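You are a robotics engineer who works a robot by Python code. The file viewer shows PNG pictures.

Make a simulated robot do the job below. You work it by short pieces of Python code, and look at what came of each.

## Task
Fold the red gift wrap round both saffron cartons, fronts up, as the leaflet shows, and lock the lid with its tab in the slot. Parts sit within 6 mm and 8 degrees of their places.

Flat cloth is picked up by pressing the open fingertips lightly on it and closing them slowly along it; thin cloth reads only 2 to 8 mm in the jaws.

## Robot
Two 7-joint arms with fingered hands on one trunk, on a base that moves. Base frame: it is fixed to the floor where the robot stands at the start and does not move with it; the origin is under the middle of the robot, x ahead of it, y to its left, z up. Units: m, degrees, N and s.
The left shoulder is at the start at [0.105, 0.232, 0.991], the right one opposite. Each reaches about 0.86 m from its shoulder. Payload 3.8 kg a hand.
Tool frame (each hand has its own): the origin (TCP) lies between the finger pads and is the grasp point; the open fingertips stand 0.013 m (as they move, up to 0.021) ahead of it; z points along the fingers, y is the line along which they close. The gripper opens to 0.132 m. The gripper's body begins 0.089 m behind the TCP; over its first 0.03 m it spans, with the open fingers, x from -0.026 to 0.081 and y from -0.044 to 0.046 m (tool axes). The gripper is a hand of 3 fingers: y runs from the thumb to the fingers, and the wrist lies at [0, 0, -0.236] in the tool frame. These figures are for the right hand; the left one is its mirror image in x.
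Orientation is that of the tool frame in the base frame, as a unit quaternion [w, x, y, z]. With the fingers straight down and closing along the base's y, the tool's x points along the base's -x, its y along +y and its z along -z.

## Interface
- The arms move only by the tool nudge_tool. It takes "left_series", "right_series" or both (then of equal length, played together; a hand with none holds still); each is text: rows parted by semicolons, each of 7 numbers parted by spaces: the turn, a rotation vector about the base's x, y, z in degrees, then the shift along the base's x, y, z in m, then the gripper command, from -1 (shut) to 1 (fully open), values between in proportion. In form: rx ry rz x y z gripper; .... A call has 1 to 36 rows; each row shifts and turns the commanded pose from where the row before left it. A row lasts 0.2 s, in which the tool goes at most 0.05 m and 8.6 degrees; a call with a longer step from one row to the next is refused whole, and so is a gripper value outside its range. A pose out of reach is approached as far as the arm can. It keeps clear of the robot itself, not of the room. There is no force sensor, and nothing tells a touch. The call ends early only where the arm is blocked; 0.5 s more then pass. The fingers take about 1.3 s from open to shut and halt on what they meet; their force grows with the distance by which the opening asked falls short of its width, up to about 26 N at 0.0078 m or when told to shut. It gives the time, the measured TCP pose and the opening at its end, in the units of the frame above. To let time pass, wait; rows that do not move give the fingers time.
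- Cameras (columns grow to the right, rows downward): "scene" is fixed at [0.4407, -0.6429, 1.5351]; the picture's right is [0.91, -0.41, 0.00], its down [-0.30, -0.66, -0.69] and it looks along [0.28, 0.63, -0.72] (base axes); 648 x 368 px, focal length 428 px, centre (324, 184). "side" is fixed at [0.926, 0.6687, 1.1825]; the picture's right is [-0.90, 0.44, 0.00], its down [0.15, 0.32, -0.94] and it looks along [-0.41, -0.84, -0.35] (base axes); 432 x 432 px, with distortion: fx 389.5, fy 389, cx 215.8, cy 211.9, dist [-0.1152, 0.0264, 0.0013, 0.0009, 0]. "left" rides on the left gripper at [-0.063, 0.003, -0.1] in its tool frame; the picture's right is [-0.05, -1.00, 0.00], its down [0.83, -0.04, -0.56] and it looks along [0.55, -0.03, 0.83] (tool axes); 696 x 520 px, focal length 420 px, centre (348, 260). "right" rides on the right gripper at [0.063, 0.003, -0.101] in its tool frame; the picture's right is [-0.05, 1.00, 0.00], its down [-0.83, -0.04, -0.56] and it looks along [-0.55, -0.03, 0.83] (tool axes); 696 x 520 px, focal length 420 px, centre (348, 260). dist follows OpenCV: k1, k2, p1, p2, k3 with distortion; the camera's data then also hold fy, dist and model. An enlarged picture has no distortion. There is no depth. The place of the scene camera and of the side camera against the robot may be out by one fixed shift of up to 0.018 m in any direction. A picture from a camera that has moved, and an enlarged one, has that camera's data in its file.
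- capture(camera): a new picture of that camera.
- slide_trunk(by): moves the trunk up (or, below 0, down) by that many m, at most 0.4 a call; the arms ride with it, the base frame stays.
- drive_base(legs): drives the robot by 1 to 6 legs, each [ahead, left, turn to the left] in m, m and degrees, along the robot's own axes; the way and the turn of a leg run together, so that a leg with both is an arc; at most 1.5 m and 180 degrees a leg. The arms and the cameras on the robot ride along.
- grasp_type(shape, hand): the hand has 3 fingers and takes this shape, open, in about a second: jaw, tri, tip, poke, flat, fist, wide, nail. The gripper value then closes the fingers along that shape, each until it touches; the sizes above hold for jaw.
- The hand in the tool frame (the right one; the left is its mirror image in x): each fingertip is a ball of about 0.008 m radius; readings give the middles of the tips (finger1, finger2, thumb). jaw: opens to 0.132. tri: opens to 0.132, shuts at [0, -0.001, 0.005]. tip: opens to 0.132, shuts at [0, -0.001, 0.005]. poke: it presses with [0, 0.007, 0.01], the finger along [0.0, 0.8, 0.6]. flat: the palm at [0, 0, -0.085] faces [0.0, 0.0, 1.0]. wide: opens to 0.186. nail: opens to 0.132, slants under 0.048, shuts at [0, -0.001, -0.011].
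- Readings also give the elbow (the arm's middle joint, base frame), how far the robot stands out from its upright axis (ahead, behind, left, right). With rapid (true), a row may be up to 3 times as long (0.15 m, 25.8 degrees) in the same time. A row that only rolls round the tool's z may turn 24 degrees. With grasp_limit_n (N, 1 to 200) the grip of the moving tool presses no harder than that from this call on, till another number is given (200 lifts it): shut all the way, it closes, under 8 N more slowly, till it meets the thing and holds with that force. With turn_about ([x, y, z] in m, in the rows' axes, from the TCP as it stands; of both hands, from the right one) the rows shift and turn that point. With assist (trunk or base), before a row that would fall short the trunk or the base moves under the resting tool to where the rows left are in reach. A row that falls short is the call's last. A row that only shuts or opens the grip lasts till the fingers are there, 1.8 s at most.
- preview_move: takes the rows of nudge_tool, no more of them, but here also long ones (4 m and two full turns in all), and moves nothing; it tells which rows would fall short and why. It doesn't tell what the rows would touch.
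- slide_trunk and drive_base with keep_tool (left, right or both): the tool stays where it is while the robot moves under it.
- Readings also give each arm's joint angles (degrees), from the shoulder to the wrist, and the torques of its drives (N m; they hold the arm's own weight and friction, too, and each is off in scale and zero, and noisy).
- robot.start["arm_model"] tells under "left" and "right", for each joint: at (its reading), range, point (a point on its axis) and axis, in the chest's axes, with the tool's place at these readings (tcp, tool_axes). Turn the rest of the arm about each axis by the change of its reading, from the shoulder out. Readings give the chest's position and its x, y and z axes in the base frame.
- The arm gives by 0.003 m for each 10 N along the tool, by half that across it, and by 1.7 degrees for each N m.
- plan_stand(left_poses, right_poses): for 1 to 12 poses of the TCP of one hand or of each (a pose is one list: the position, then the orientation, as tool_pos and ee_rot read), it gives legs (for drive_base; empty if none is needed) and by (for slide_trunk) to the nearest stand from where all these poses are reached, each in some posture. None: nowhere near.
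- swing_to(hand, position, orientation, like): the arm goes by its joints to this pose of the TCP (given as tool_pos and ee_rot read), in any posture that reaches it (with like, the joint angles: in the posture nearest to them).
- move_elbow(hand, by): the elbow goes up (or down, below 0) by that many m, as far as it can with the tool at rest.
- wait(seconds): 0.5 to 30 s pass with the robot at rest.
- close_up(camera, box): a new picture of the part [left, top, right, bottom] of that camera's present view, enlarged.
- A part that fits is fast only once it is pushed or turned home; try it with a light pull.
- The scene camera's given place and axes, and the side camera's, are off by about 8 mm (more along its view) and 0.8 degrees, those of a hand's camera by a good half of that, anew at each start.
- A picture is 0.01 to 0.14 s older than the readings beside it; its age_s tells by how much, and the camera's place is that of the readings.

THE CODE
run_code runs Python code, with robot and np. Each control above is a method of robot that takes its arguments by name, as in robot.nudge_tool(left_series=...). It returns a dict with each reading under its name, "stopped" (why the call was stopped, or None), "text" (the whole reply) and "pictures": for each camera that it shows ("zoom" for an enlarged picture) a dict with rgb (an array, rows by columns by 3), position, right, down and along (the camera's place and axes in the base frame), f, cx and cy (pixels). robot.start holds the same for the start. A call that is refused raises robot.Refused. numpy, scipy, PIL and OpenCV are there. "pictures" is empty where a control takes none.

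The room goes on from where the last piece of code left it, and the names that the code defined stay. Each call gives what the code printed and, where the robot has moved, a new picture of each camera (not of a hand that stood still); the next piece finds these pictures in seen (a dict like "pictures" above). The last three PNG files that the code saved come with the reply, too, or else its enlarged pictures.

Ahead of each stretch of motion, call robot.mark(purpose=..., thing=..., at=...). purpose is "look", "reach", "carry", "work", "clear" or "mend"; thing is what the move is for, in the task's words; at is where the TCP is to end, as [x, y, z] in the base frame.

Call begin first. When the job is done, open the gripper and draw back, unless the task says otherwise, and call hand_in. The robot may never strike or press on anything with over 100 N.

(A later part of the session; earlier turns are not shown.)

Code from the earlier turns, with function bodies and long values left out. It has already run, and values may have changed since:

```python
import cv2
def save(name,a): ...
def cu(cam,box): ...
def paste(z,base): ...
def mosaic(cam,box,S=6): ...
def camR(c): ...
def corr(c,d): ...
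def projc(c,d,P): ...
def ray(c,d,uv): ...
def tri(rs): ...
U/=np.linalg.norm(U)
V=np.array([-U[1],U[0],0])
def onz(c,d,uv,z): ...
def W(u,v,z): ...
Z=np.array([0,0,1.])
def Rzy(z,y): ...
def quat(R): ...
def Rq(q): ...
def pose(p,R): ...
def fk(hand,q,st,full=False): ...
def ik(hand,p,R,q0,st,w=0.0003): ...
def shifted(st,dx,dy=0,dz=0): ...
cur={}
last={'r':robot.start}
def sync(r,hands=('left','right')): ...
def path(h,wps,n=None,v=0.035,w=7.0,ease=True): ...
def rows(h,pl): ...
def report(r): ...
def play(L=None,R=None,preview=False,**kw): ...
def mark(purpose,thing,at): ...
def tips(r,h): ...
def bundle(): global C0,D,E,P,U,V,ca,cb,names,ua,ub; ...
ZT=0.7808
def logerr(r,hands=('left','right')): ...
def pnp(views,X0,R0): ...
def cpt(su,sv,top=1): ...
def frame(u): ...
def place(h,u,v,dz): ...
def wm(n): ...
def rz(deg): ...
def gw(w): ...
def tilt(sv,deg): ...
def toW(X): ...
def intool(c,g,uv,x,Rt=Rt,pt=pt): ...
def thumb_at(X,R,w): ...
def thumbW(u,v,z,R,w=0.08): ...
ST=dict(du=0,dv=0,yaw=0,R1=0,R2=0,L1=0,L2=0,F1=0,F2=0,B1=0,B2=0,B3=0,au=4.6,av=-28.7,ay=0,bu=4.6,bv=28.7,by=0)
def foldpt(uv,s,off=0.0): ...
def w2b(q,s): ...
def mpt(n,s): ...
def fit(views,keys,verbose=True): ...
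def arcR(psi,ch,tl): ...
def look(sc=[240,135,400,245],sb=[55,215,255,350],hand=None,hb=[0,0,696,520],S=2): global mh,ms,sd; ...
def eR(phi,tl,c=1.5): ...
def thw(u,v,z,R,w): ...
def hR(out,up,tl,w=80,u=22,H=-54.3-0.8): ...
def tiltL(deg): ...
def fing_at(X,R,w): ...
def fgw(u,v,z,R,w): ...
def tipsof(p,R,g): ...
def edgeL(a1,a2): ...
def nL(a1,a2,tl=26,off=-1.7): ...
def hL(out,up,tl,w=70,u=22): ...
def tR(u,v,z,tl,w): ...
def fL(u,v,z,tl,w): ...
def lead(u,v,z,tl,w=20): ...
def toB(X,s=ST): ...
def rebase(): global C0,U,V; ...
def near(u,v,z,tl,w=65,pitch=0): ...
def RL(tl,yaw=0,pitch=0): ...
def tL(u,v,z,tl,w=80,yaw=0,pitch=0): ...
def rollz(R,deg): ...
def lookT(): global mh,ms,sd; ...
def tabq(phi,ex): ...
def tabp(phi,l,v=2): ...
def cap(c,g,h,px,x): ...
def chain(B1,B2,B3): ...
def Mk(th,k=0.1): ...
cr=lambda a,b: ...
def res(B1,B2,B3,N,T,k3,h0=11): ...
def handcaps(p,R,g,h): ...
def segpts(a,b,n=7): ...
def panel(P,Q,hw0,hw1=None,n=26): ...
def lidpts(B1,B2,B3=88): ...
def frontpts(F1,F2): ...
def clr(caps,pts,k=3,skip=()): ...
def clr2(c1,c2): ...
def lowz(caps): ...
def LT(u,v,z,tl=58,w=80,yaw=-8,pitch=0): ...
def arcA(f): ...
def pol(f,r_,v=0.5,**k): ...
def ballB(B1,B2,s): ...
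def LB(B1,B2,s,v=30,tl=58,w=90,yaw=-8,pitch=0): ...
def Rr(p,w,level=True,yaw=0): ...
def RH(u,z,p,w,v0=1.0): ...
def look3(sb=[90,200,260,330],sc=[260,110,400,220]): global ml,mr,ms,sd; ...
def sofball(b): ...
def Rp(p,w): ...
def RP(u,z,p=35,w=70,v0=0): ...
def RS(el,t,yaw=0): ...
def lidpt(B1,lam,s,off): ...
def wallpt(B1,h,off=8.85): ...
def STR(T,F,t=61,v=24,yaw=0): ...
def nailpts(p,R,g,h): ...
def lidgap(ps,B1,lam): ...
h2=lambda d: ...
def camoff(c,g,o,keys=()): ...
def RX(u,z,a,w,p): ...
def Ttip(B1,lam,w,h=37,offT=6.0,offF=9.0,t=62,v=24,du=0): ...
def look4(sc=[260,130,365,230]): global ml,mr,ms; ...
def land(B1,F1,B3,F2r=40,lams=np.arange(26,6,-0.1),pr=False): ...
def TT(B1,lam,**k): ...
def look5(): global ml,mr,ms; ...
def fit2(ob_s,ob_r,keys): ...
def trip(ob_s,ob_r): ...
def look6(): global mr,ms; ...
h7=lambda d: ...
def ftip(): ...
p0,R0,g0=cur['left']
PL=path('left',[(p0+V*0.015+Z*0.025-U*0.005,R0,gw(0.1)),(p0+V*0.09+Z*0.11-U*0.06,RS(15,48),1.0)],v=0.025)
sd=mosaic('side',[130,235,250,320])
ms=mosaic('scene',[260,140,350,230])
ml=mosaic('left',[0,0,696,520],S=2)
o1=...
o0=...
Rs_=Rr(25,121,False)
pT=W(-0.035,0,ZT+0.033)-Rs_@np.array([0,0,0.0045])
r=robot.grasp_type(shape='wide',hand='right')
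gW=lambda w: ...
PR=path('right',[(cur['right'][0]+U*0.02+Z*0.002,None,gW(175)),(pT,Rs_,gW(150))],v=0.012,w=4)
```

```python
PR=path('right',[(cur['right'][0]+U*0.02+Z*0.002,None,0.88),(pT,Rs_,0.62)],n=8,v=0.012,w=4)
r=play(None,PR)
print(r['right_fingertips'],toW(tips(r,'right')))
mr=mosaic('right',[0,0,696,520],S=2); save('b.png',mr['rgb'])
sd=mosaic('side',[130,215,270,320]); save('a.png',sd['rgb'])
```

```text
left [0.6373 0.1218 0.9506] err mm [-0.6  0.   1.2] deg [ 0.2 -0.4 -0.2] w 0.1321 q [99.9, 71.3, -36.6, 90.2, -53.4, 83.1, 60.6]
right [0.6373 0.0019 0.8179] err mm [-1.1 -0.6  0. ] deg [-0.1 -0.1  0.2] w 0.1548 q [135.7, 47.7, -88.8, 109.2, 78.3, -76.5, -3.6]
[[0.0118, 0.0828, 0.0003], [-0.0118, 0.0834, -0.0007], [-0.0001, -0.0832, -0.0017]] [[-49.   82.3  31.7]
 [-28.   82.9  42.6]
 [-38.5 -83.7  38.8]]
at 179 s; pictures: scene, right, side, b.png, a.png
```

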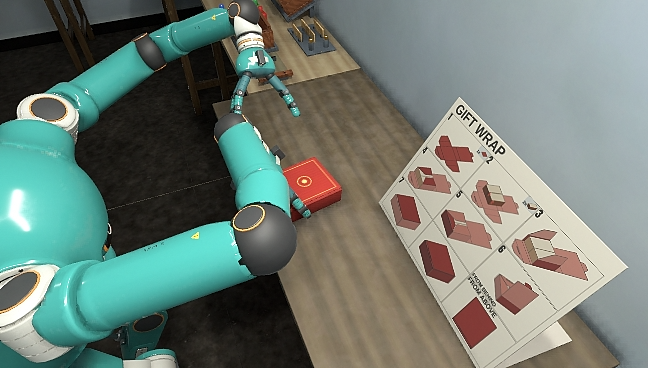

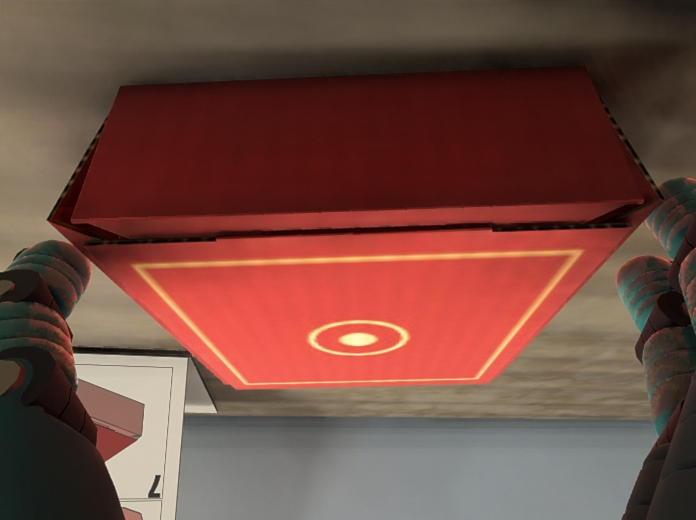

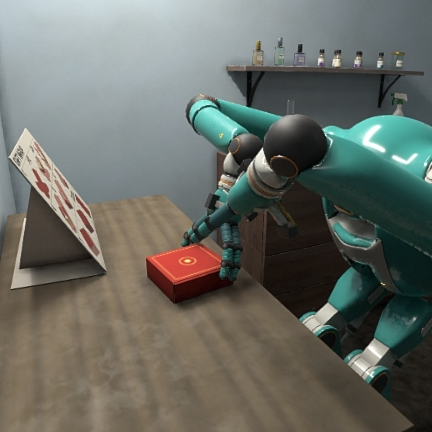

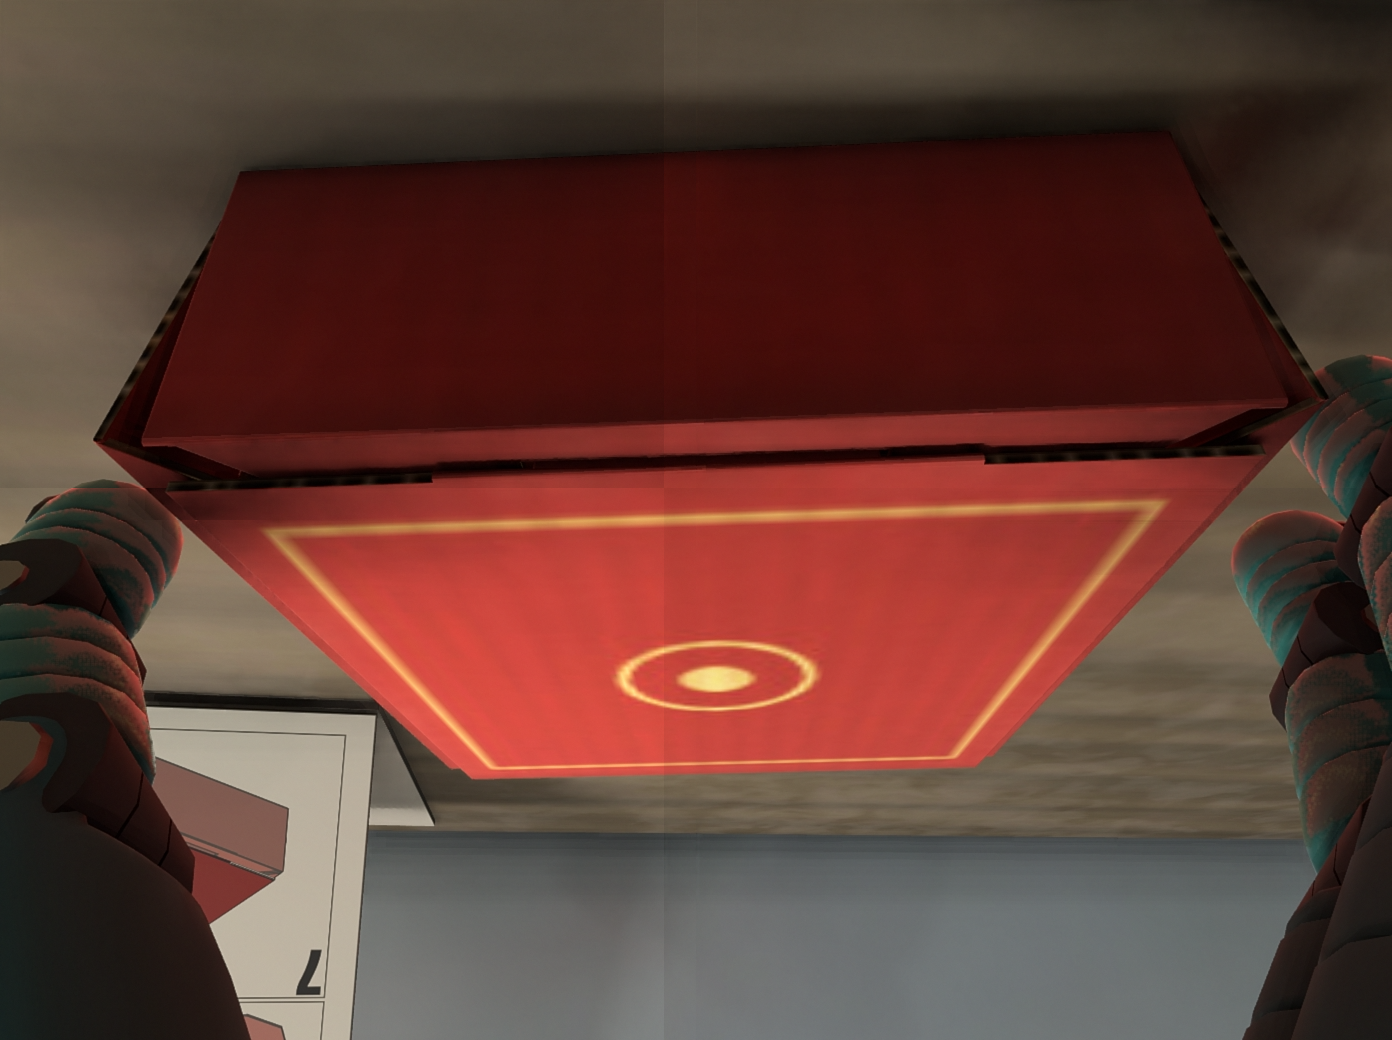

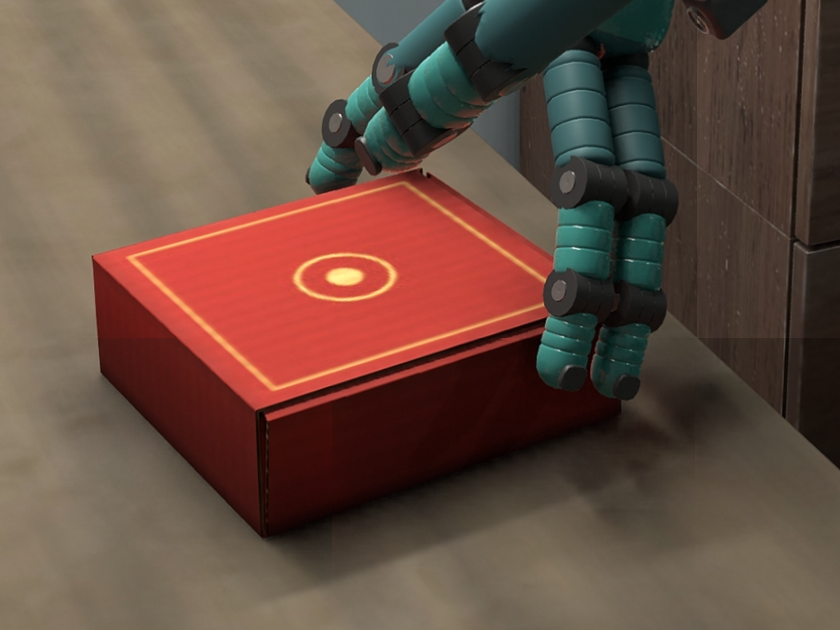

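```python
ob=dict(FRo=(240,171),FLo=(1170,132),FwRo=(141,443),FwLo=(1287,404),RwFo=(94,441),LwFo=(1328,399),lidRo=(168,491),lidLo=(1265,455))
x=camoff(mr,2,ob,('R1','L1','F1'))
vc=toW(r['right_tool_pos'])[0,1]+x[1]; print('hand centre v rel. box',vc)
p1=cur['right'][0]-V*np.clip(vc,-1.5,1.5)/1000
PR=[(p1,Rs_,gW(w)) for w in (142,134,128,124,120.5)]+[(p1,Rs_,gW(120.5))]*2
mark('work','side walls of the gift wrap',p1)
r=play(None,PR)
print(r['right_fingertips'],toW(tips(r,'right')))
mr=mosaic('right',[0,0,696,520],S=2); save('b.png',mr['rgb'])
sd=mosaic('side',[130,215,270,320]); save('a.png',sd['rgb'])
```

```text
hand is at reading + [ 0.9 -0.2 -1.3] {'R1': np.float64(83.6), 'L1': np.float64(85.2), 'F1': np.float64(91.3)} [ 3.  8. -5.  6. -2.  5.  5.  2.  0. -7. -1. -9. -3.  0.  2. -3.]
hand centre v rel. box -0.706562266351866
left [0.6373 0.1217 0.9505] err mm [-0.6 -0.1  1.1] deg [ 0.2 -0.4 -0.2] w 0.1321 q [99.9, 71.3, -36.6, 90.2, -53.4, 83.1, 60.6]
right [0.6377 0.002  0.818 ] err mm [-0.7 -1.2  0.1] deg [ 0.  -0.   0.1] w 0.1265 q [135.7, 47.7, -88.7, 109.1, 78.3, -76.5, -3.5]
[[0.0121, 0.0712, 0.0064], [-0.012, 0.0701, 0.006], [0.0013, -0.0673, 0.006]] [[-46.1  70.7  26.3]
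 [-24.4  69.7  36.9]
 [-36.2 -67.7  31.2]]
at 182 s; pictures: scene, right, side, b.png, a.png
```

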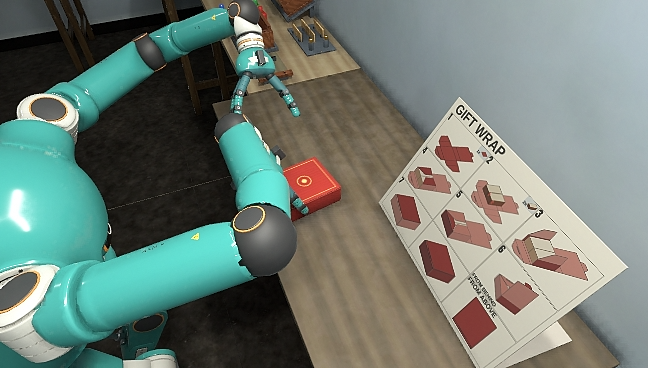

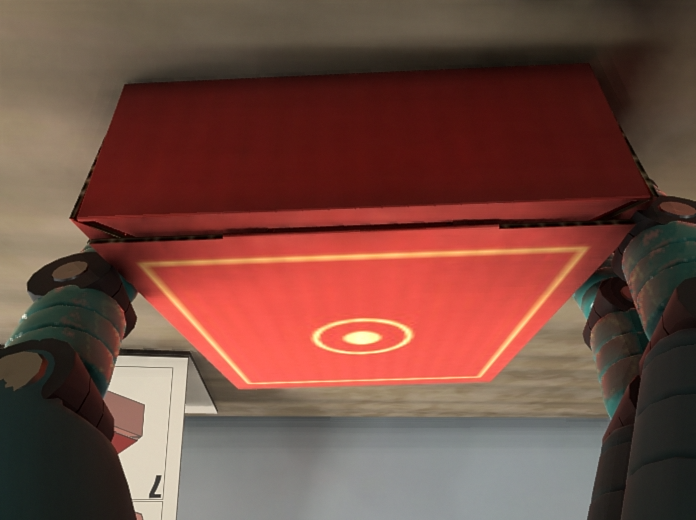

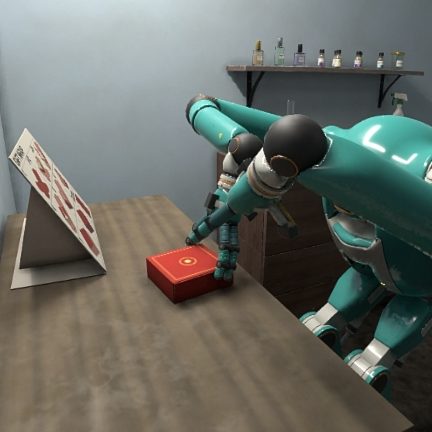

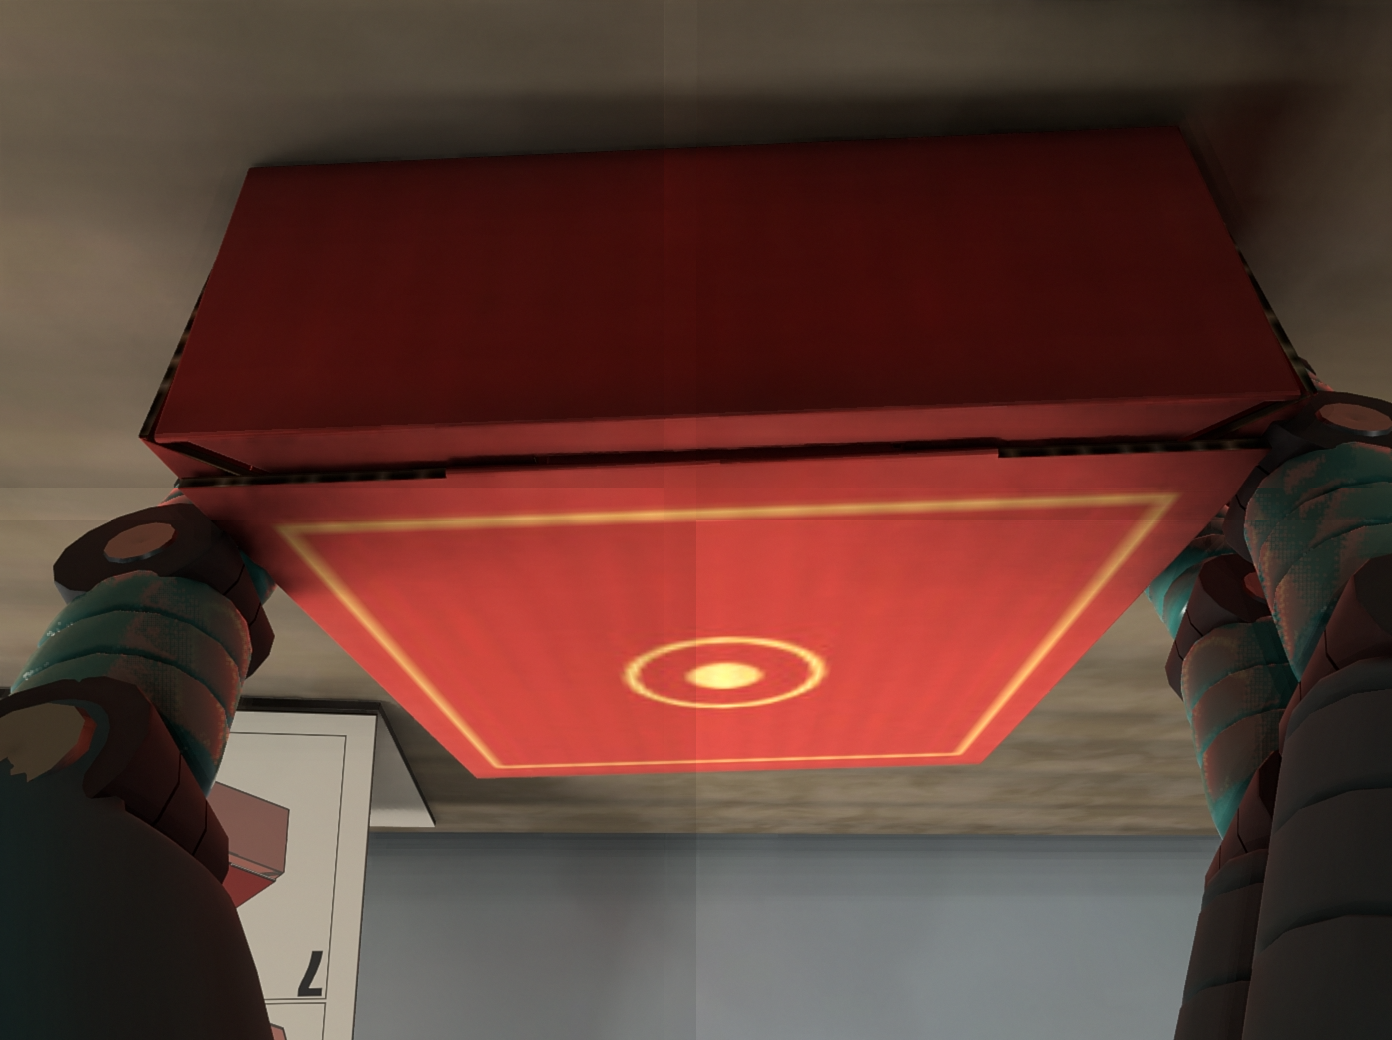

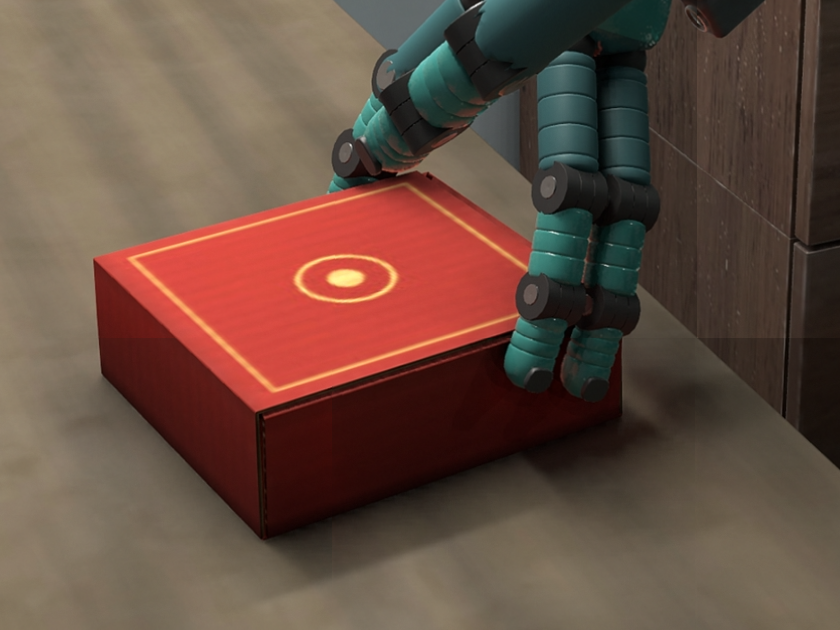

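```python
p0=cur['right'][0]
PR=[(p0,Rs_,gW(136)),(p0,Rs_,gW(152))]
sv=cur['right']; cur['right']=list(PR[-1])
PR+=path('right',[(p0+Z*0.045-U*0.018,Rs_,gW(172)),(p0+Z*0.125-U*0.04-V*0.11,Rs_,1.0)],v=0.028); cur['right']=sv
cL=handcaps(*cur['left'],'left')
print(len(PR),[clr2(handcaps(p[0],p[1],1.0,'right'),cL)[0][0] for p in PR])
print(robot.preview_move(right_series=rows('right',PR))['text'])
```

```text
11 [59.0, 59.0, 62.0, 53.6, 52.6, 46.4, 49.3, 64.2, 88.3, 114.8, 126.3]
every row is in reach
right fingertips at the last pose, as now bent (base frame): [[0.594, -0.042, 0.933], [0.616, -0.04, 0.943], [0.623, -0.178, 0.938]]
at 182 s; pictures: scene, side
```

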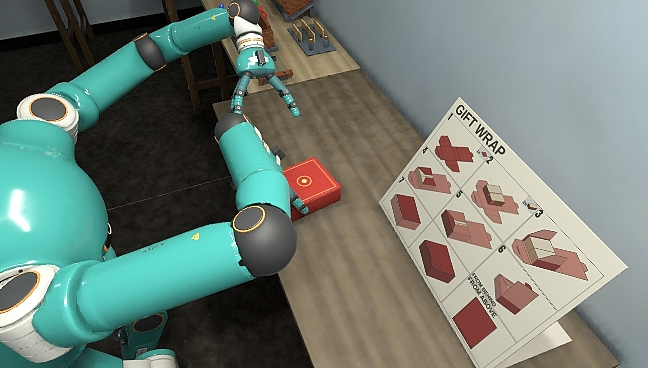

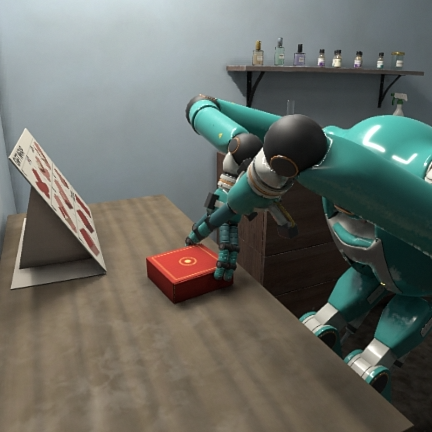

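```python
PR=[(p0,Rs_,gW(136)),(p0,Rs_,gW(150))]
sv=cur['right']; cur['right']=list(PR[-1])
PR+=path('right',[(p0+Z*0.04-U*0.016,Rs_,gW(155)),(p0+Z*0.085-U*0.03-V*0.055,Rs_,gW(165)),(p0+Z*0.125-U*0.04-V*0.12,Rs_,1.0)],v=0.028); cur['right']=sv
mark('clear','gift wrap',PR[-1][0])
r=play(None,PR)
sd=mosaic('side',[130,235,250,320]); save('a.png',cv2.resize(sd['rgb'],None,fx=2,fy=2,interpolation=cv2.INTER_CUBIC))
ms=mosaic('scene',[260,140,350,230]); save('b.png',cv2.resize(ms['rgb'],None,fx=2,fy=2,interpolation=cv2.INTER_CUBIC))
mr=mosaic('right',[0,0,696,520],S=2); save('c.png',mr['rgb'])
```

```text
left [0.6373 0.1219 0.9504] err mm [-0.6  0.1  1. ] deg [ 0.2 -0.4 -0.2] w 0.1321 q [100.0, 71.3, -36.6, 90.2, -53.4, 83.2, 60.7]
right [ 0.6107 -0.1218  0.9424] err mm [-3.  -1.  -0.5] deg [-0.  -0.   0.3] w 0.1853 q [144.4, 72.5, -80.8, 118.7, 94.3, -84.6, -19.0]
at 186 s; pictures: scene, right, side, a.png, b.png, c.png
```

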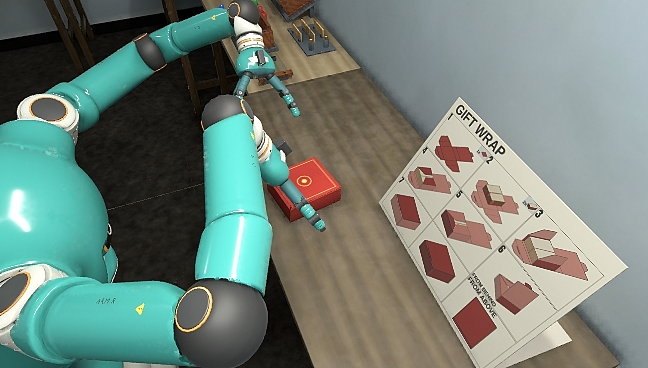

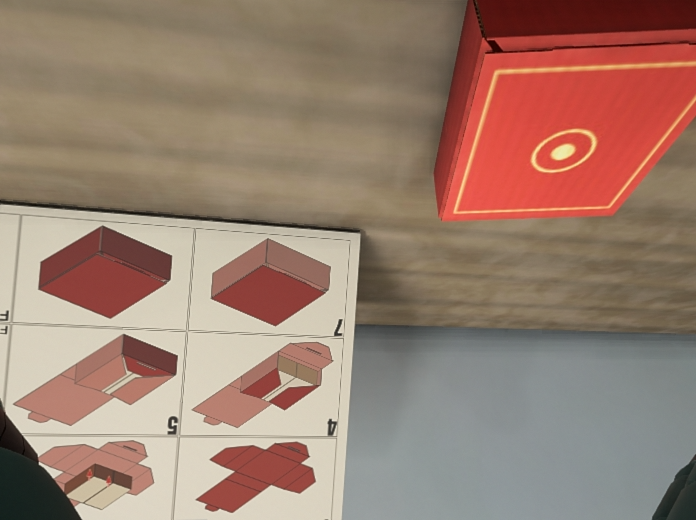

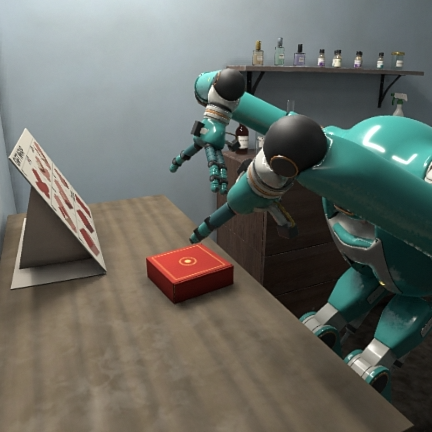

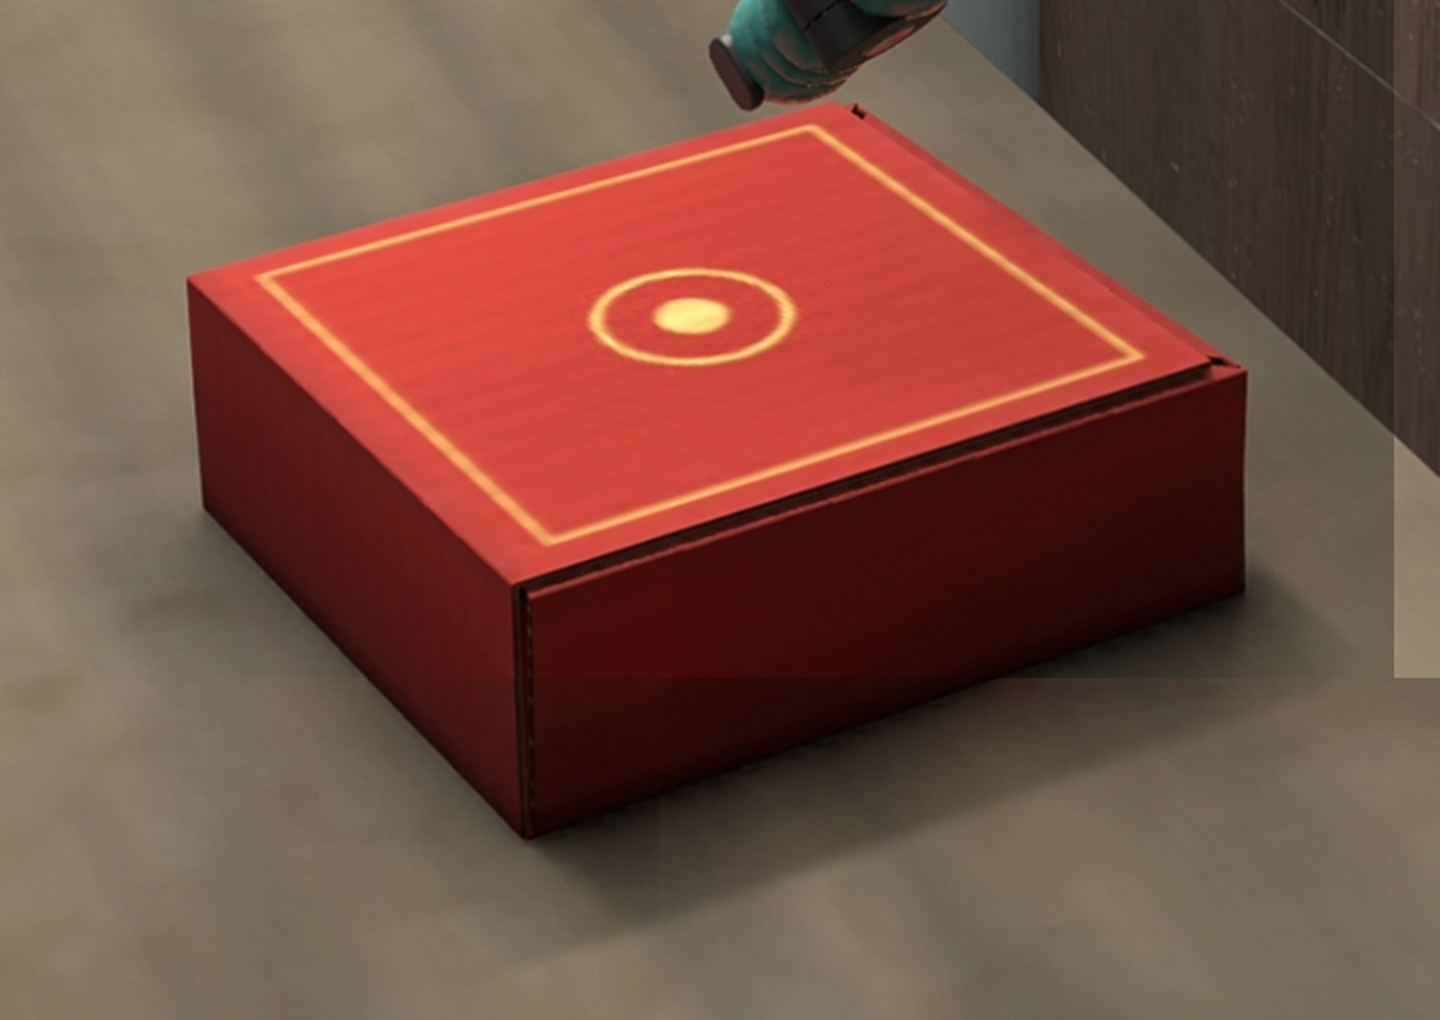

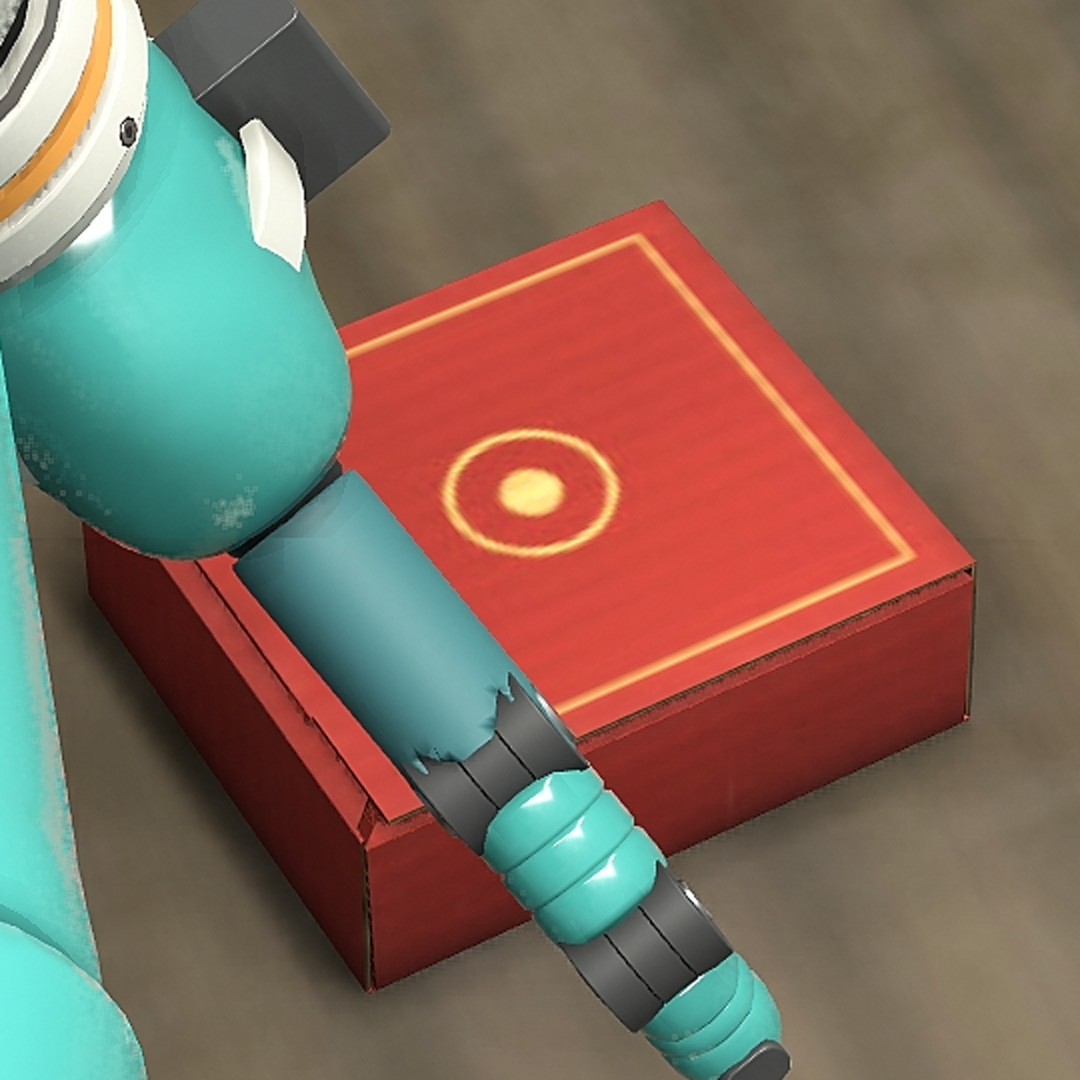

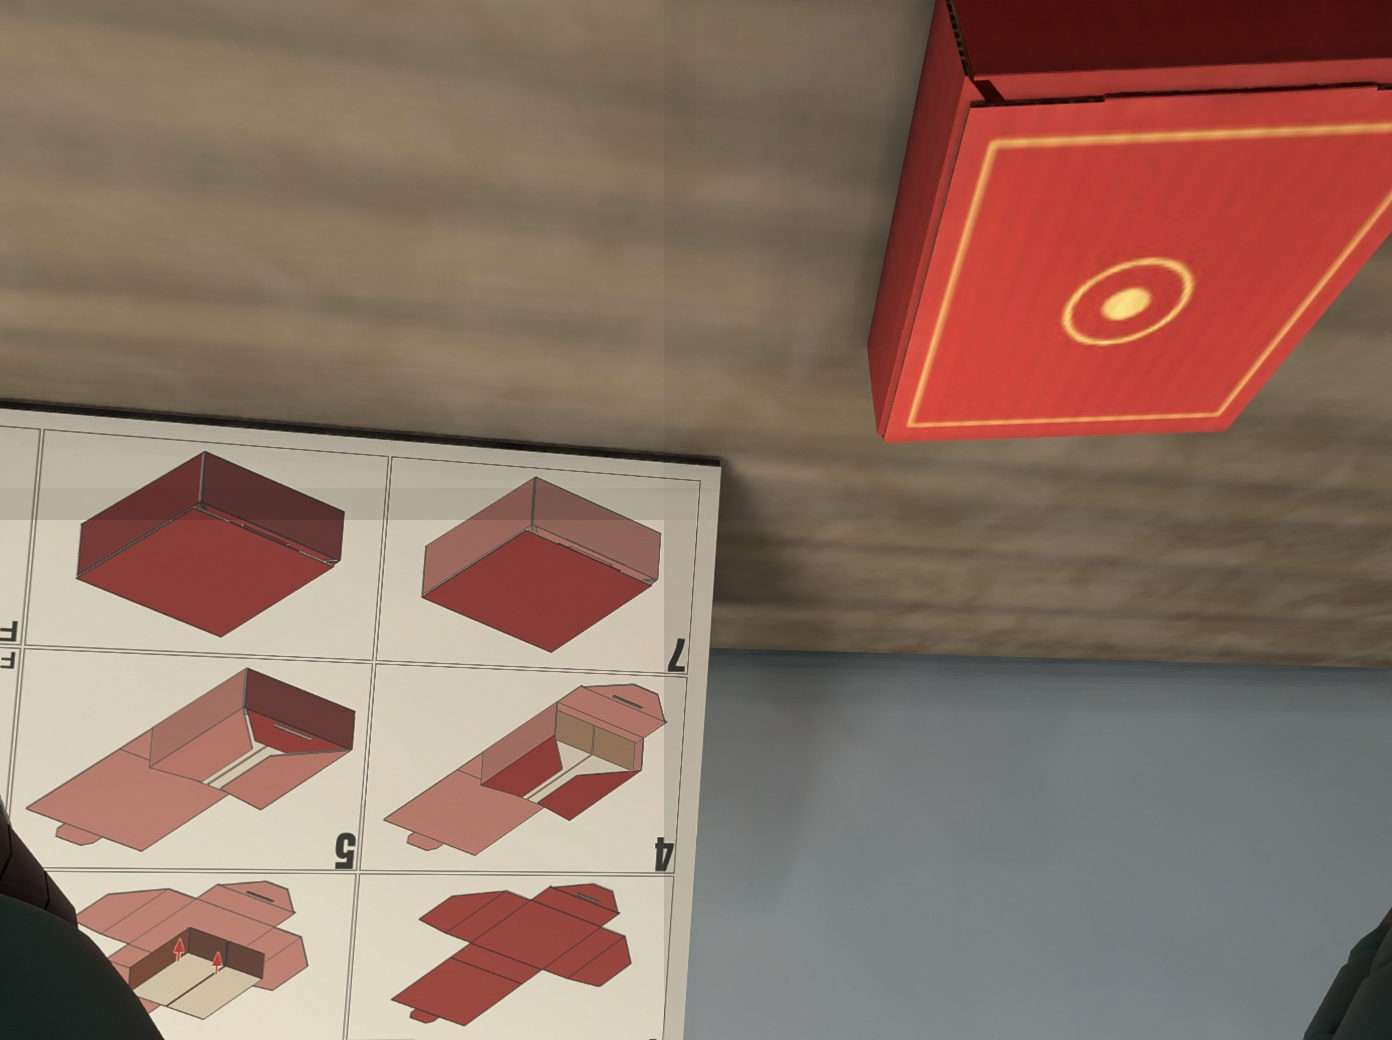

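```python
ST.update(R1=89,L1=89,R2=88,L2=88)
o0=h2(dict(lidRo=(389,822),BwRo=(974,564),BwLo=(662,200),BR=(966,718),FR=(372,990),FL=(88,592),RwFo=(370,846),RwBo=(971,575),FwRo=(361,841)))
fit([(ms,0,o0)],['du','dv','yaw','B1','B2','R1','F1'])
o1=h2(dict(BwLo=(513,586),BwRo=(187,278),BL=(529,838),BR=(205,511),LwBo=(530,595),LwFo=(1246,369),FL=(1244,592),lidLo=(1214,360)))
fit([(sd,1,o1)],['du','dv','yaw','B1','B2','L1'])
print('tips',toW(tips(r,'left')).tolist(),toW(tips(r,'right')).tolist())
```

```text
{'du': -0.0, 'dv': 1.1, 'yaw': -0.0, 'B1': 89.8, 'B2': 90.6, 'R1': 91.0, 'F1': 90.6} rms 1.51
{'FL': [4, -1]}
{'du': 0.5, 'dv': 3.0, 'yaw': 0.2, 'B1': 88.3, 'B2': 91.8, 'L1': 92.4} rms 1.97
{'BL': [5, 1], 'BR': [3, -2]}
tips [[-97.7, 124.3, 175.6], [-93.1, 108.4, 193.2], [48.9, 114.4, 148.4]] [[-96.5, -17.9, 168.3], [-75.3, -18.1, 178.9], [-85.9, -220.6, 175.5]]
at 186 s; pictures: none, as the robot has not moved
```

Request:
hand_in()

```text
Handed in.
```

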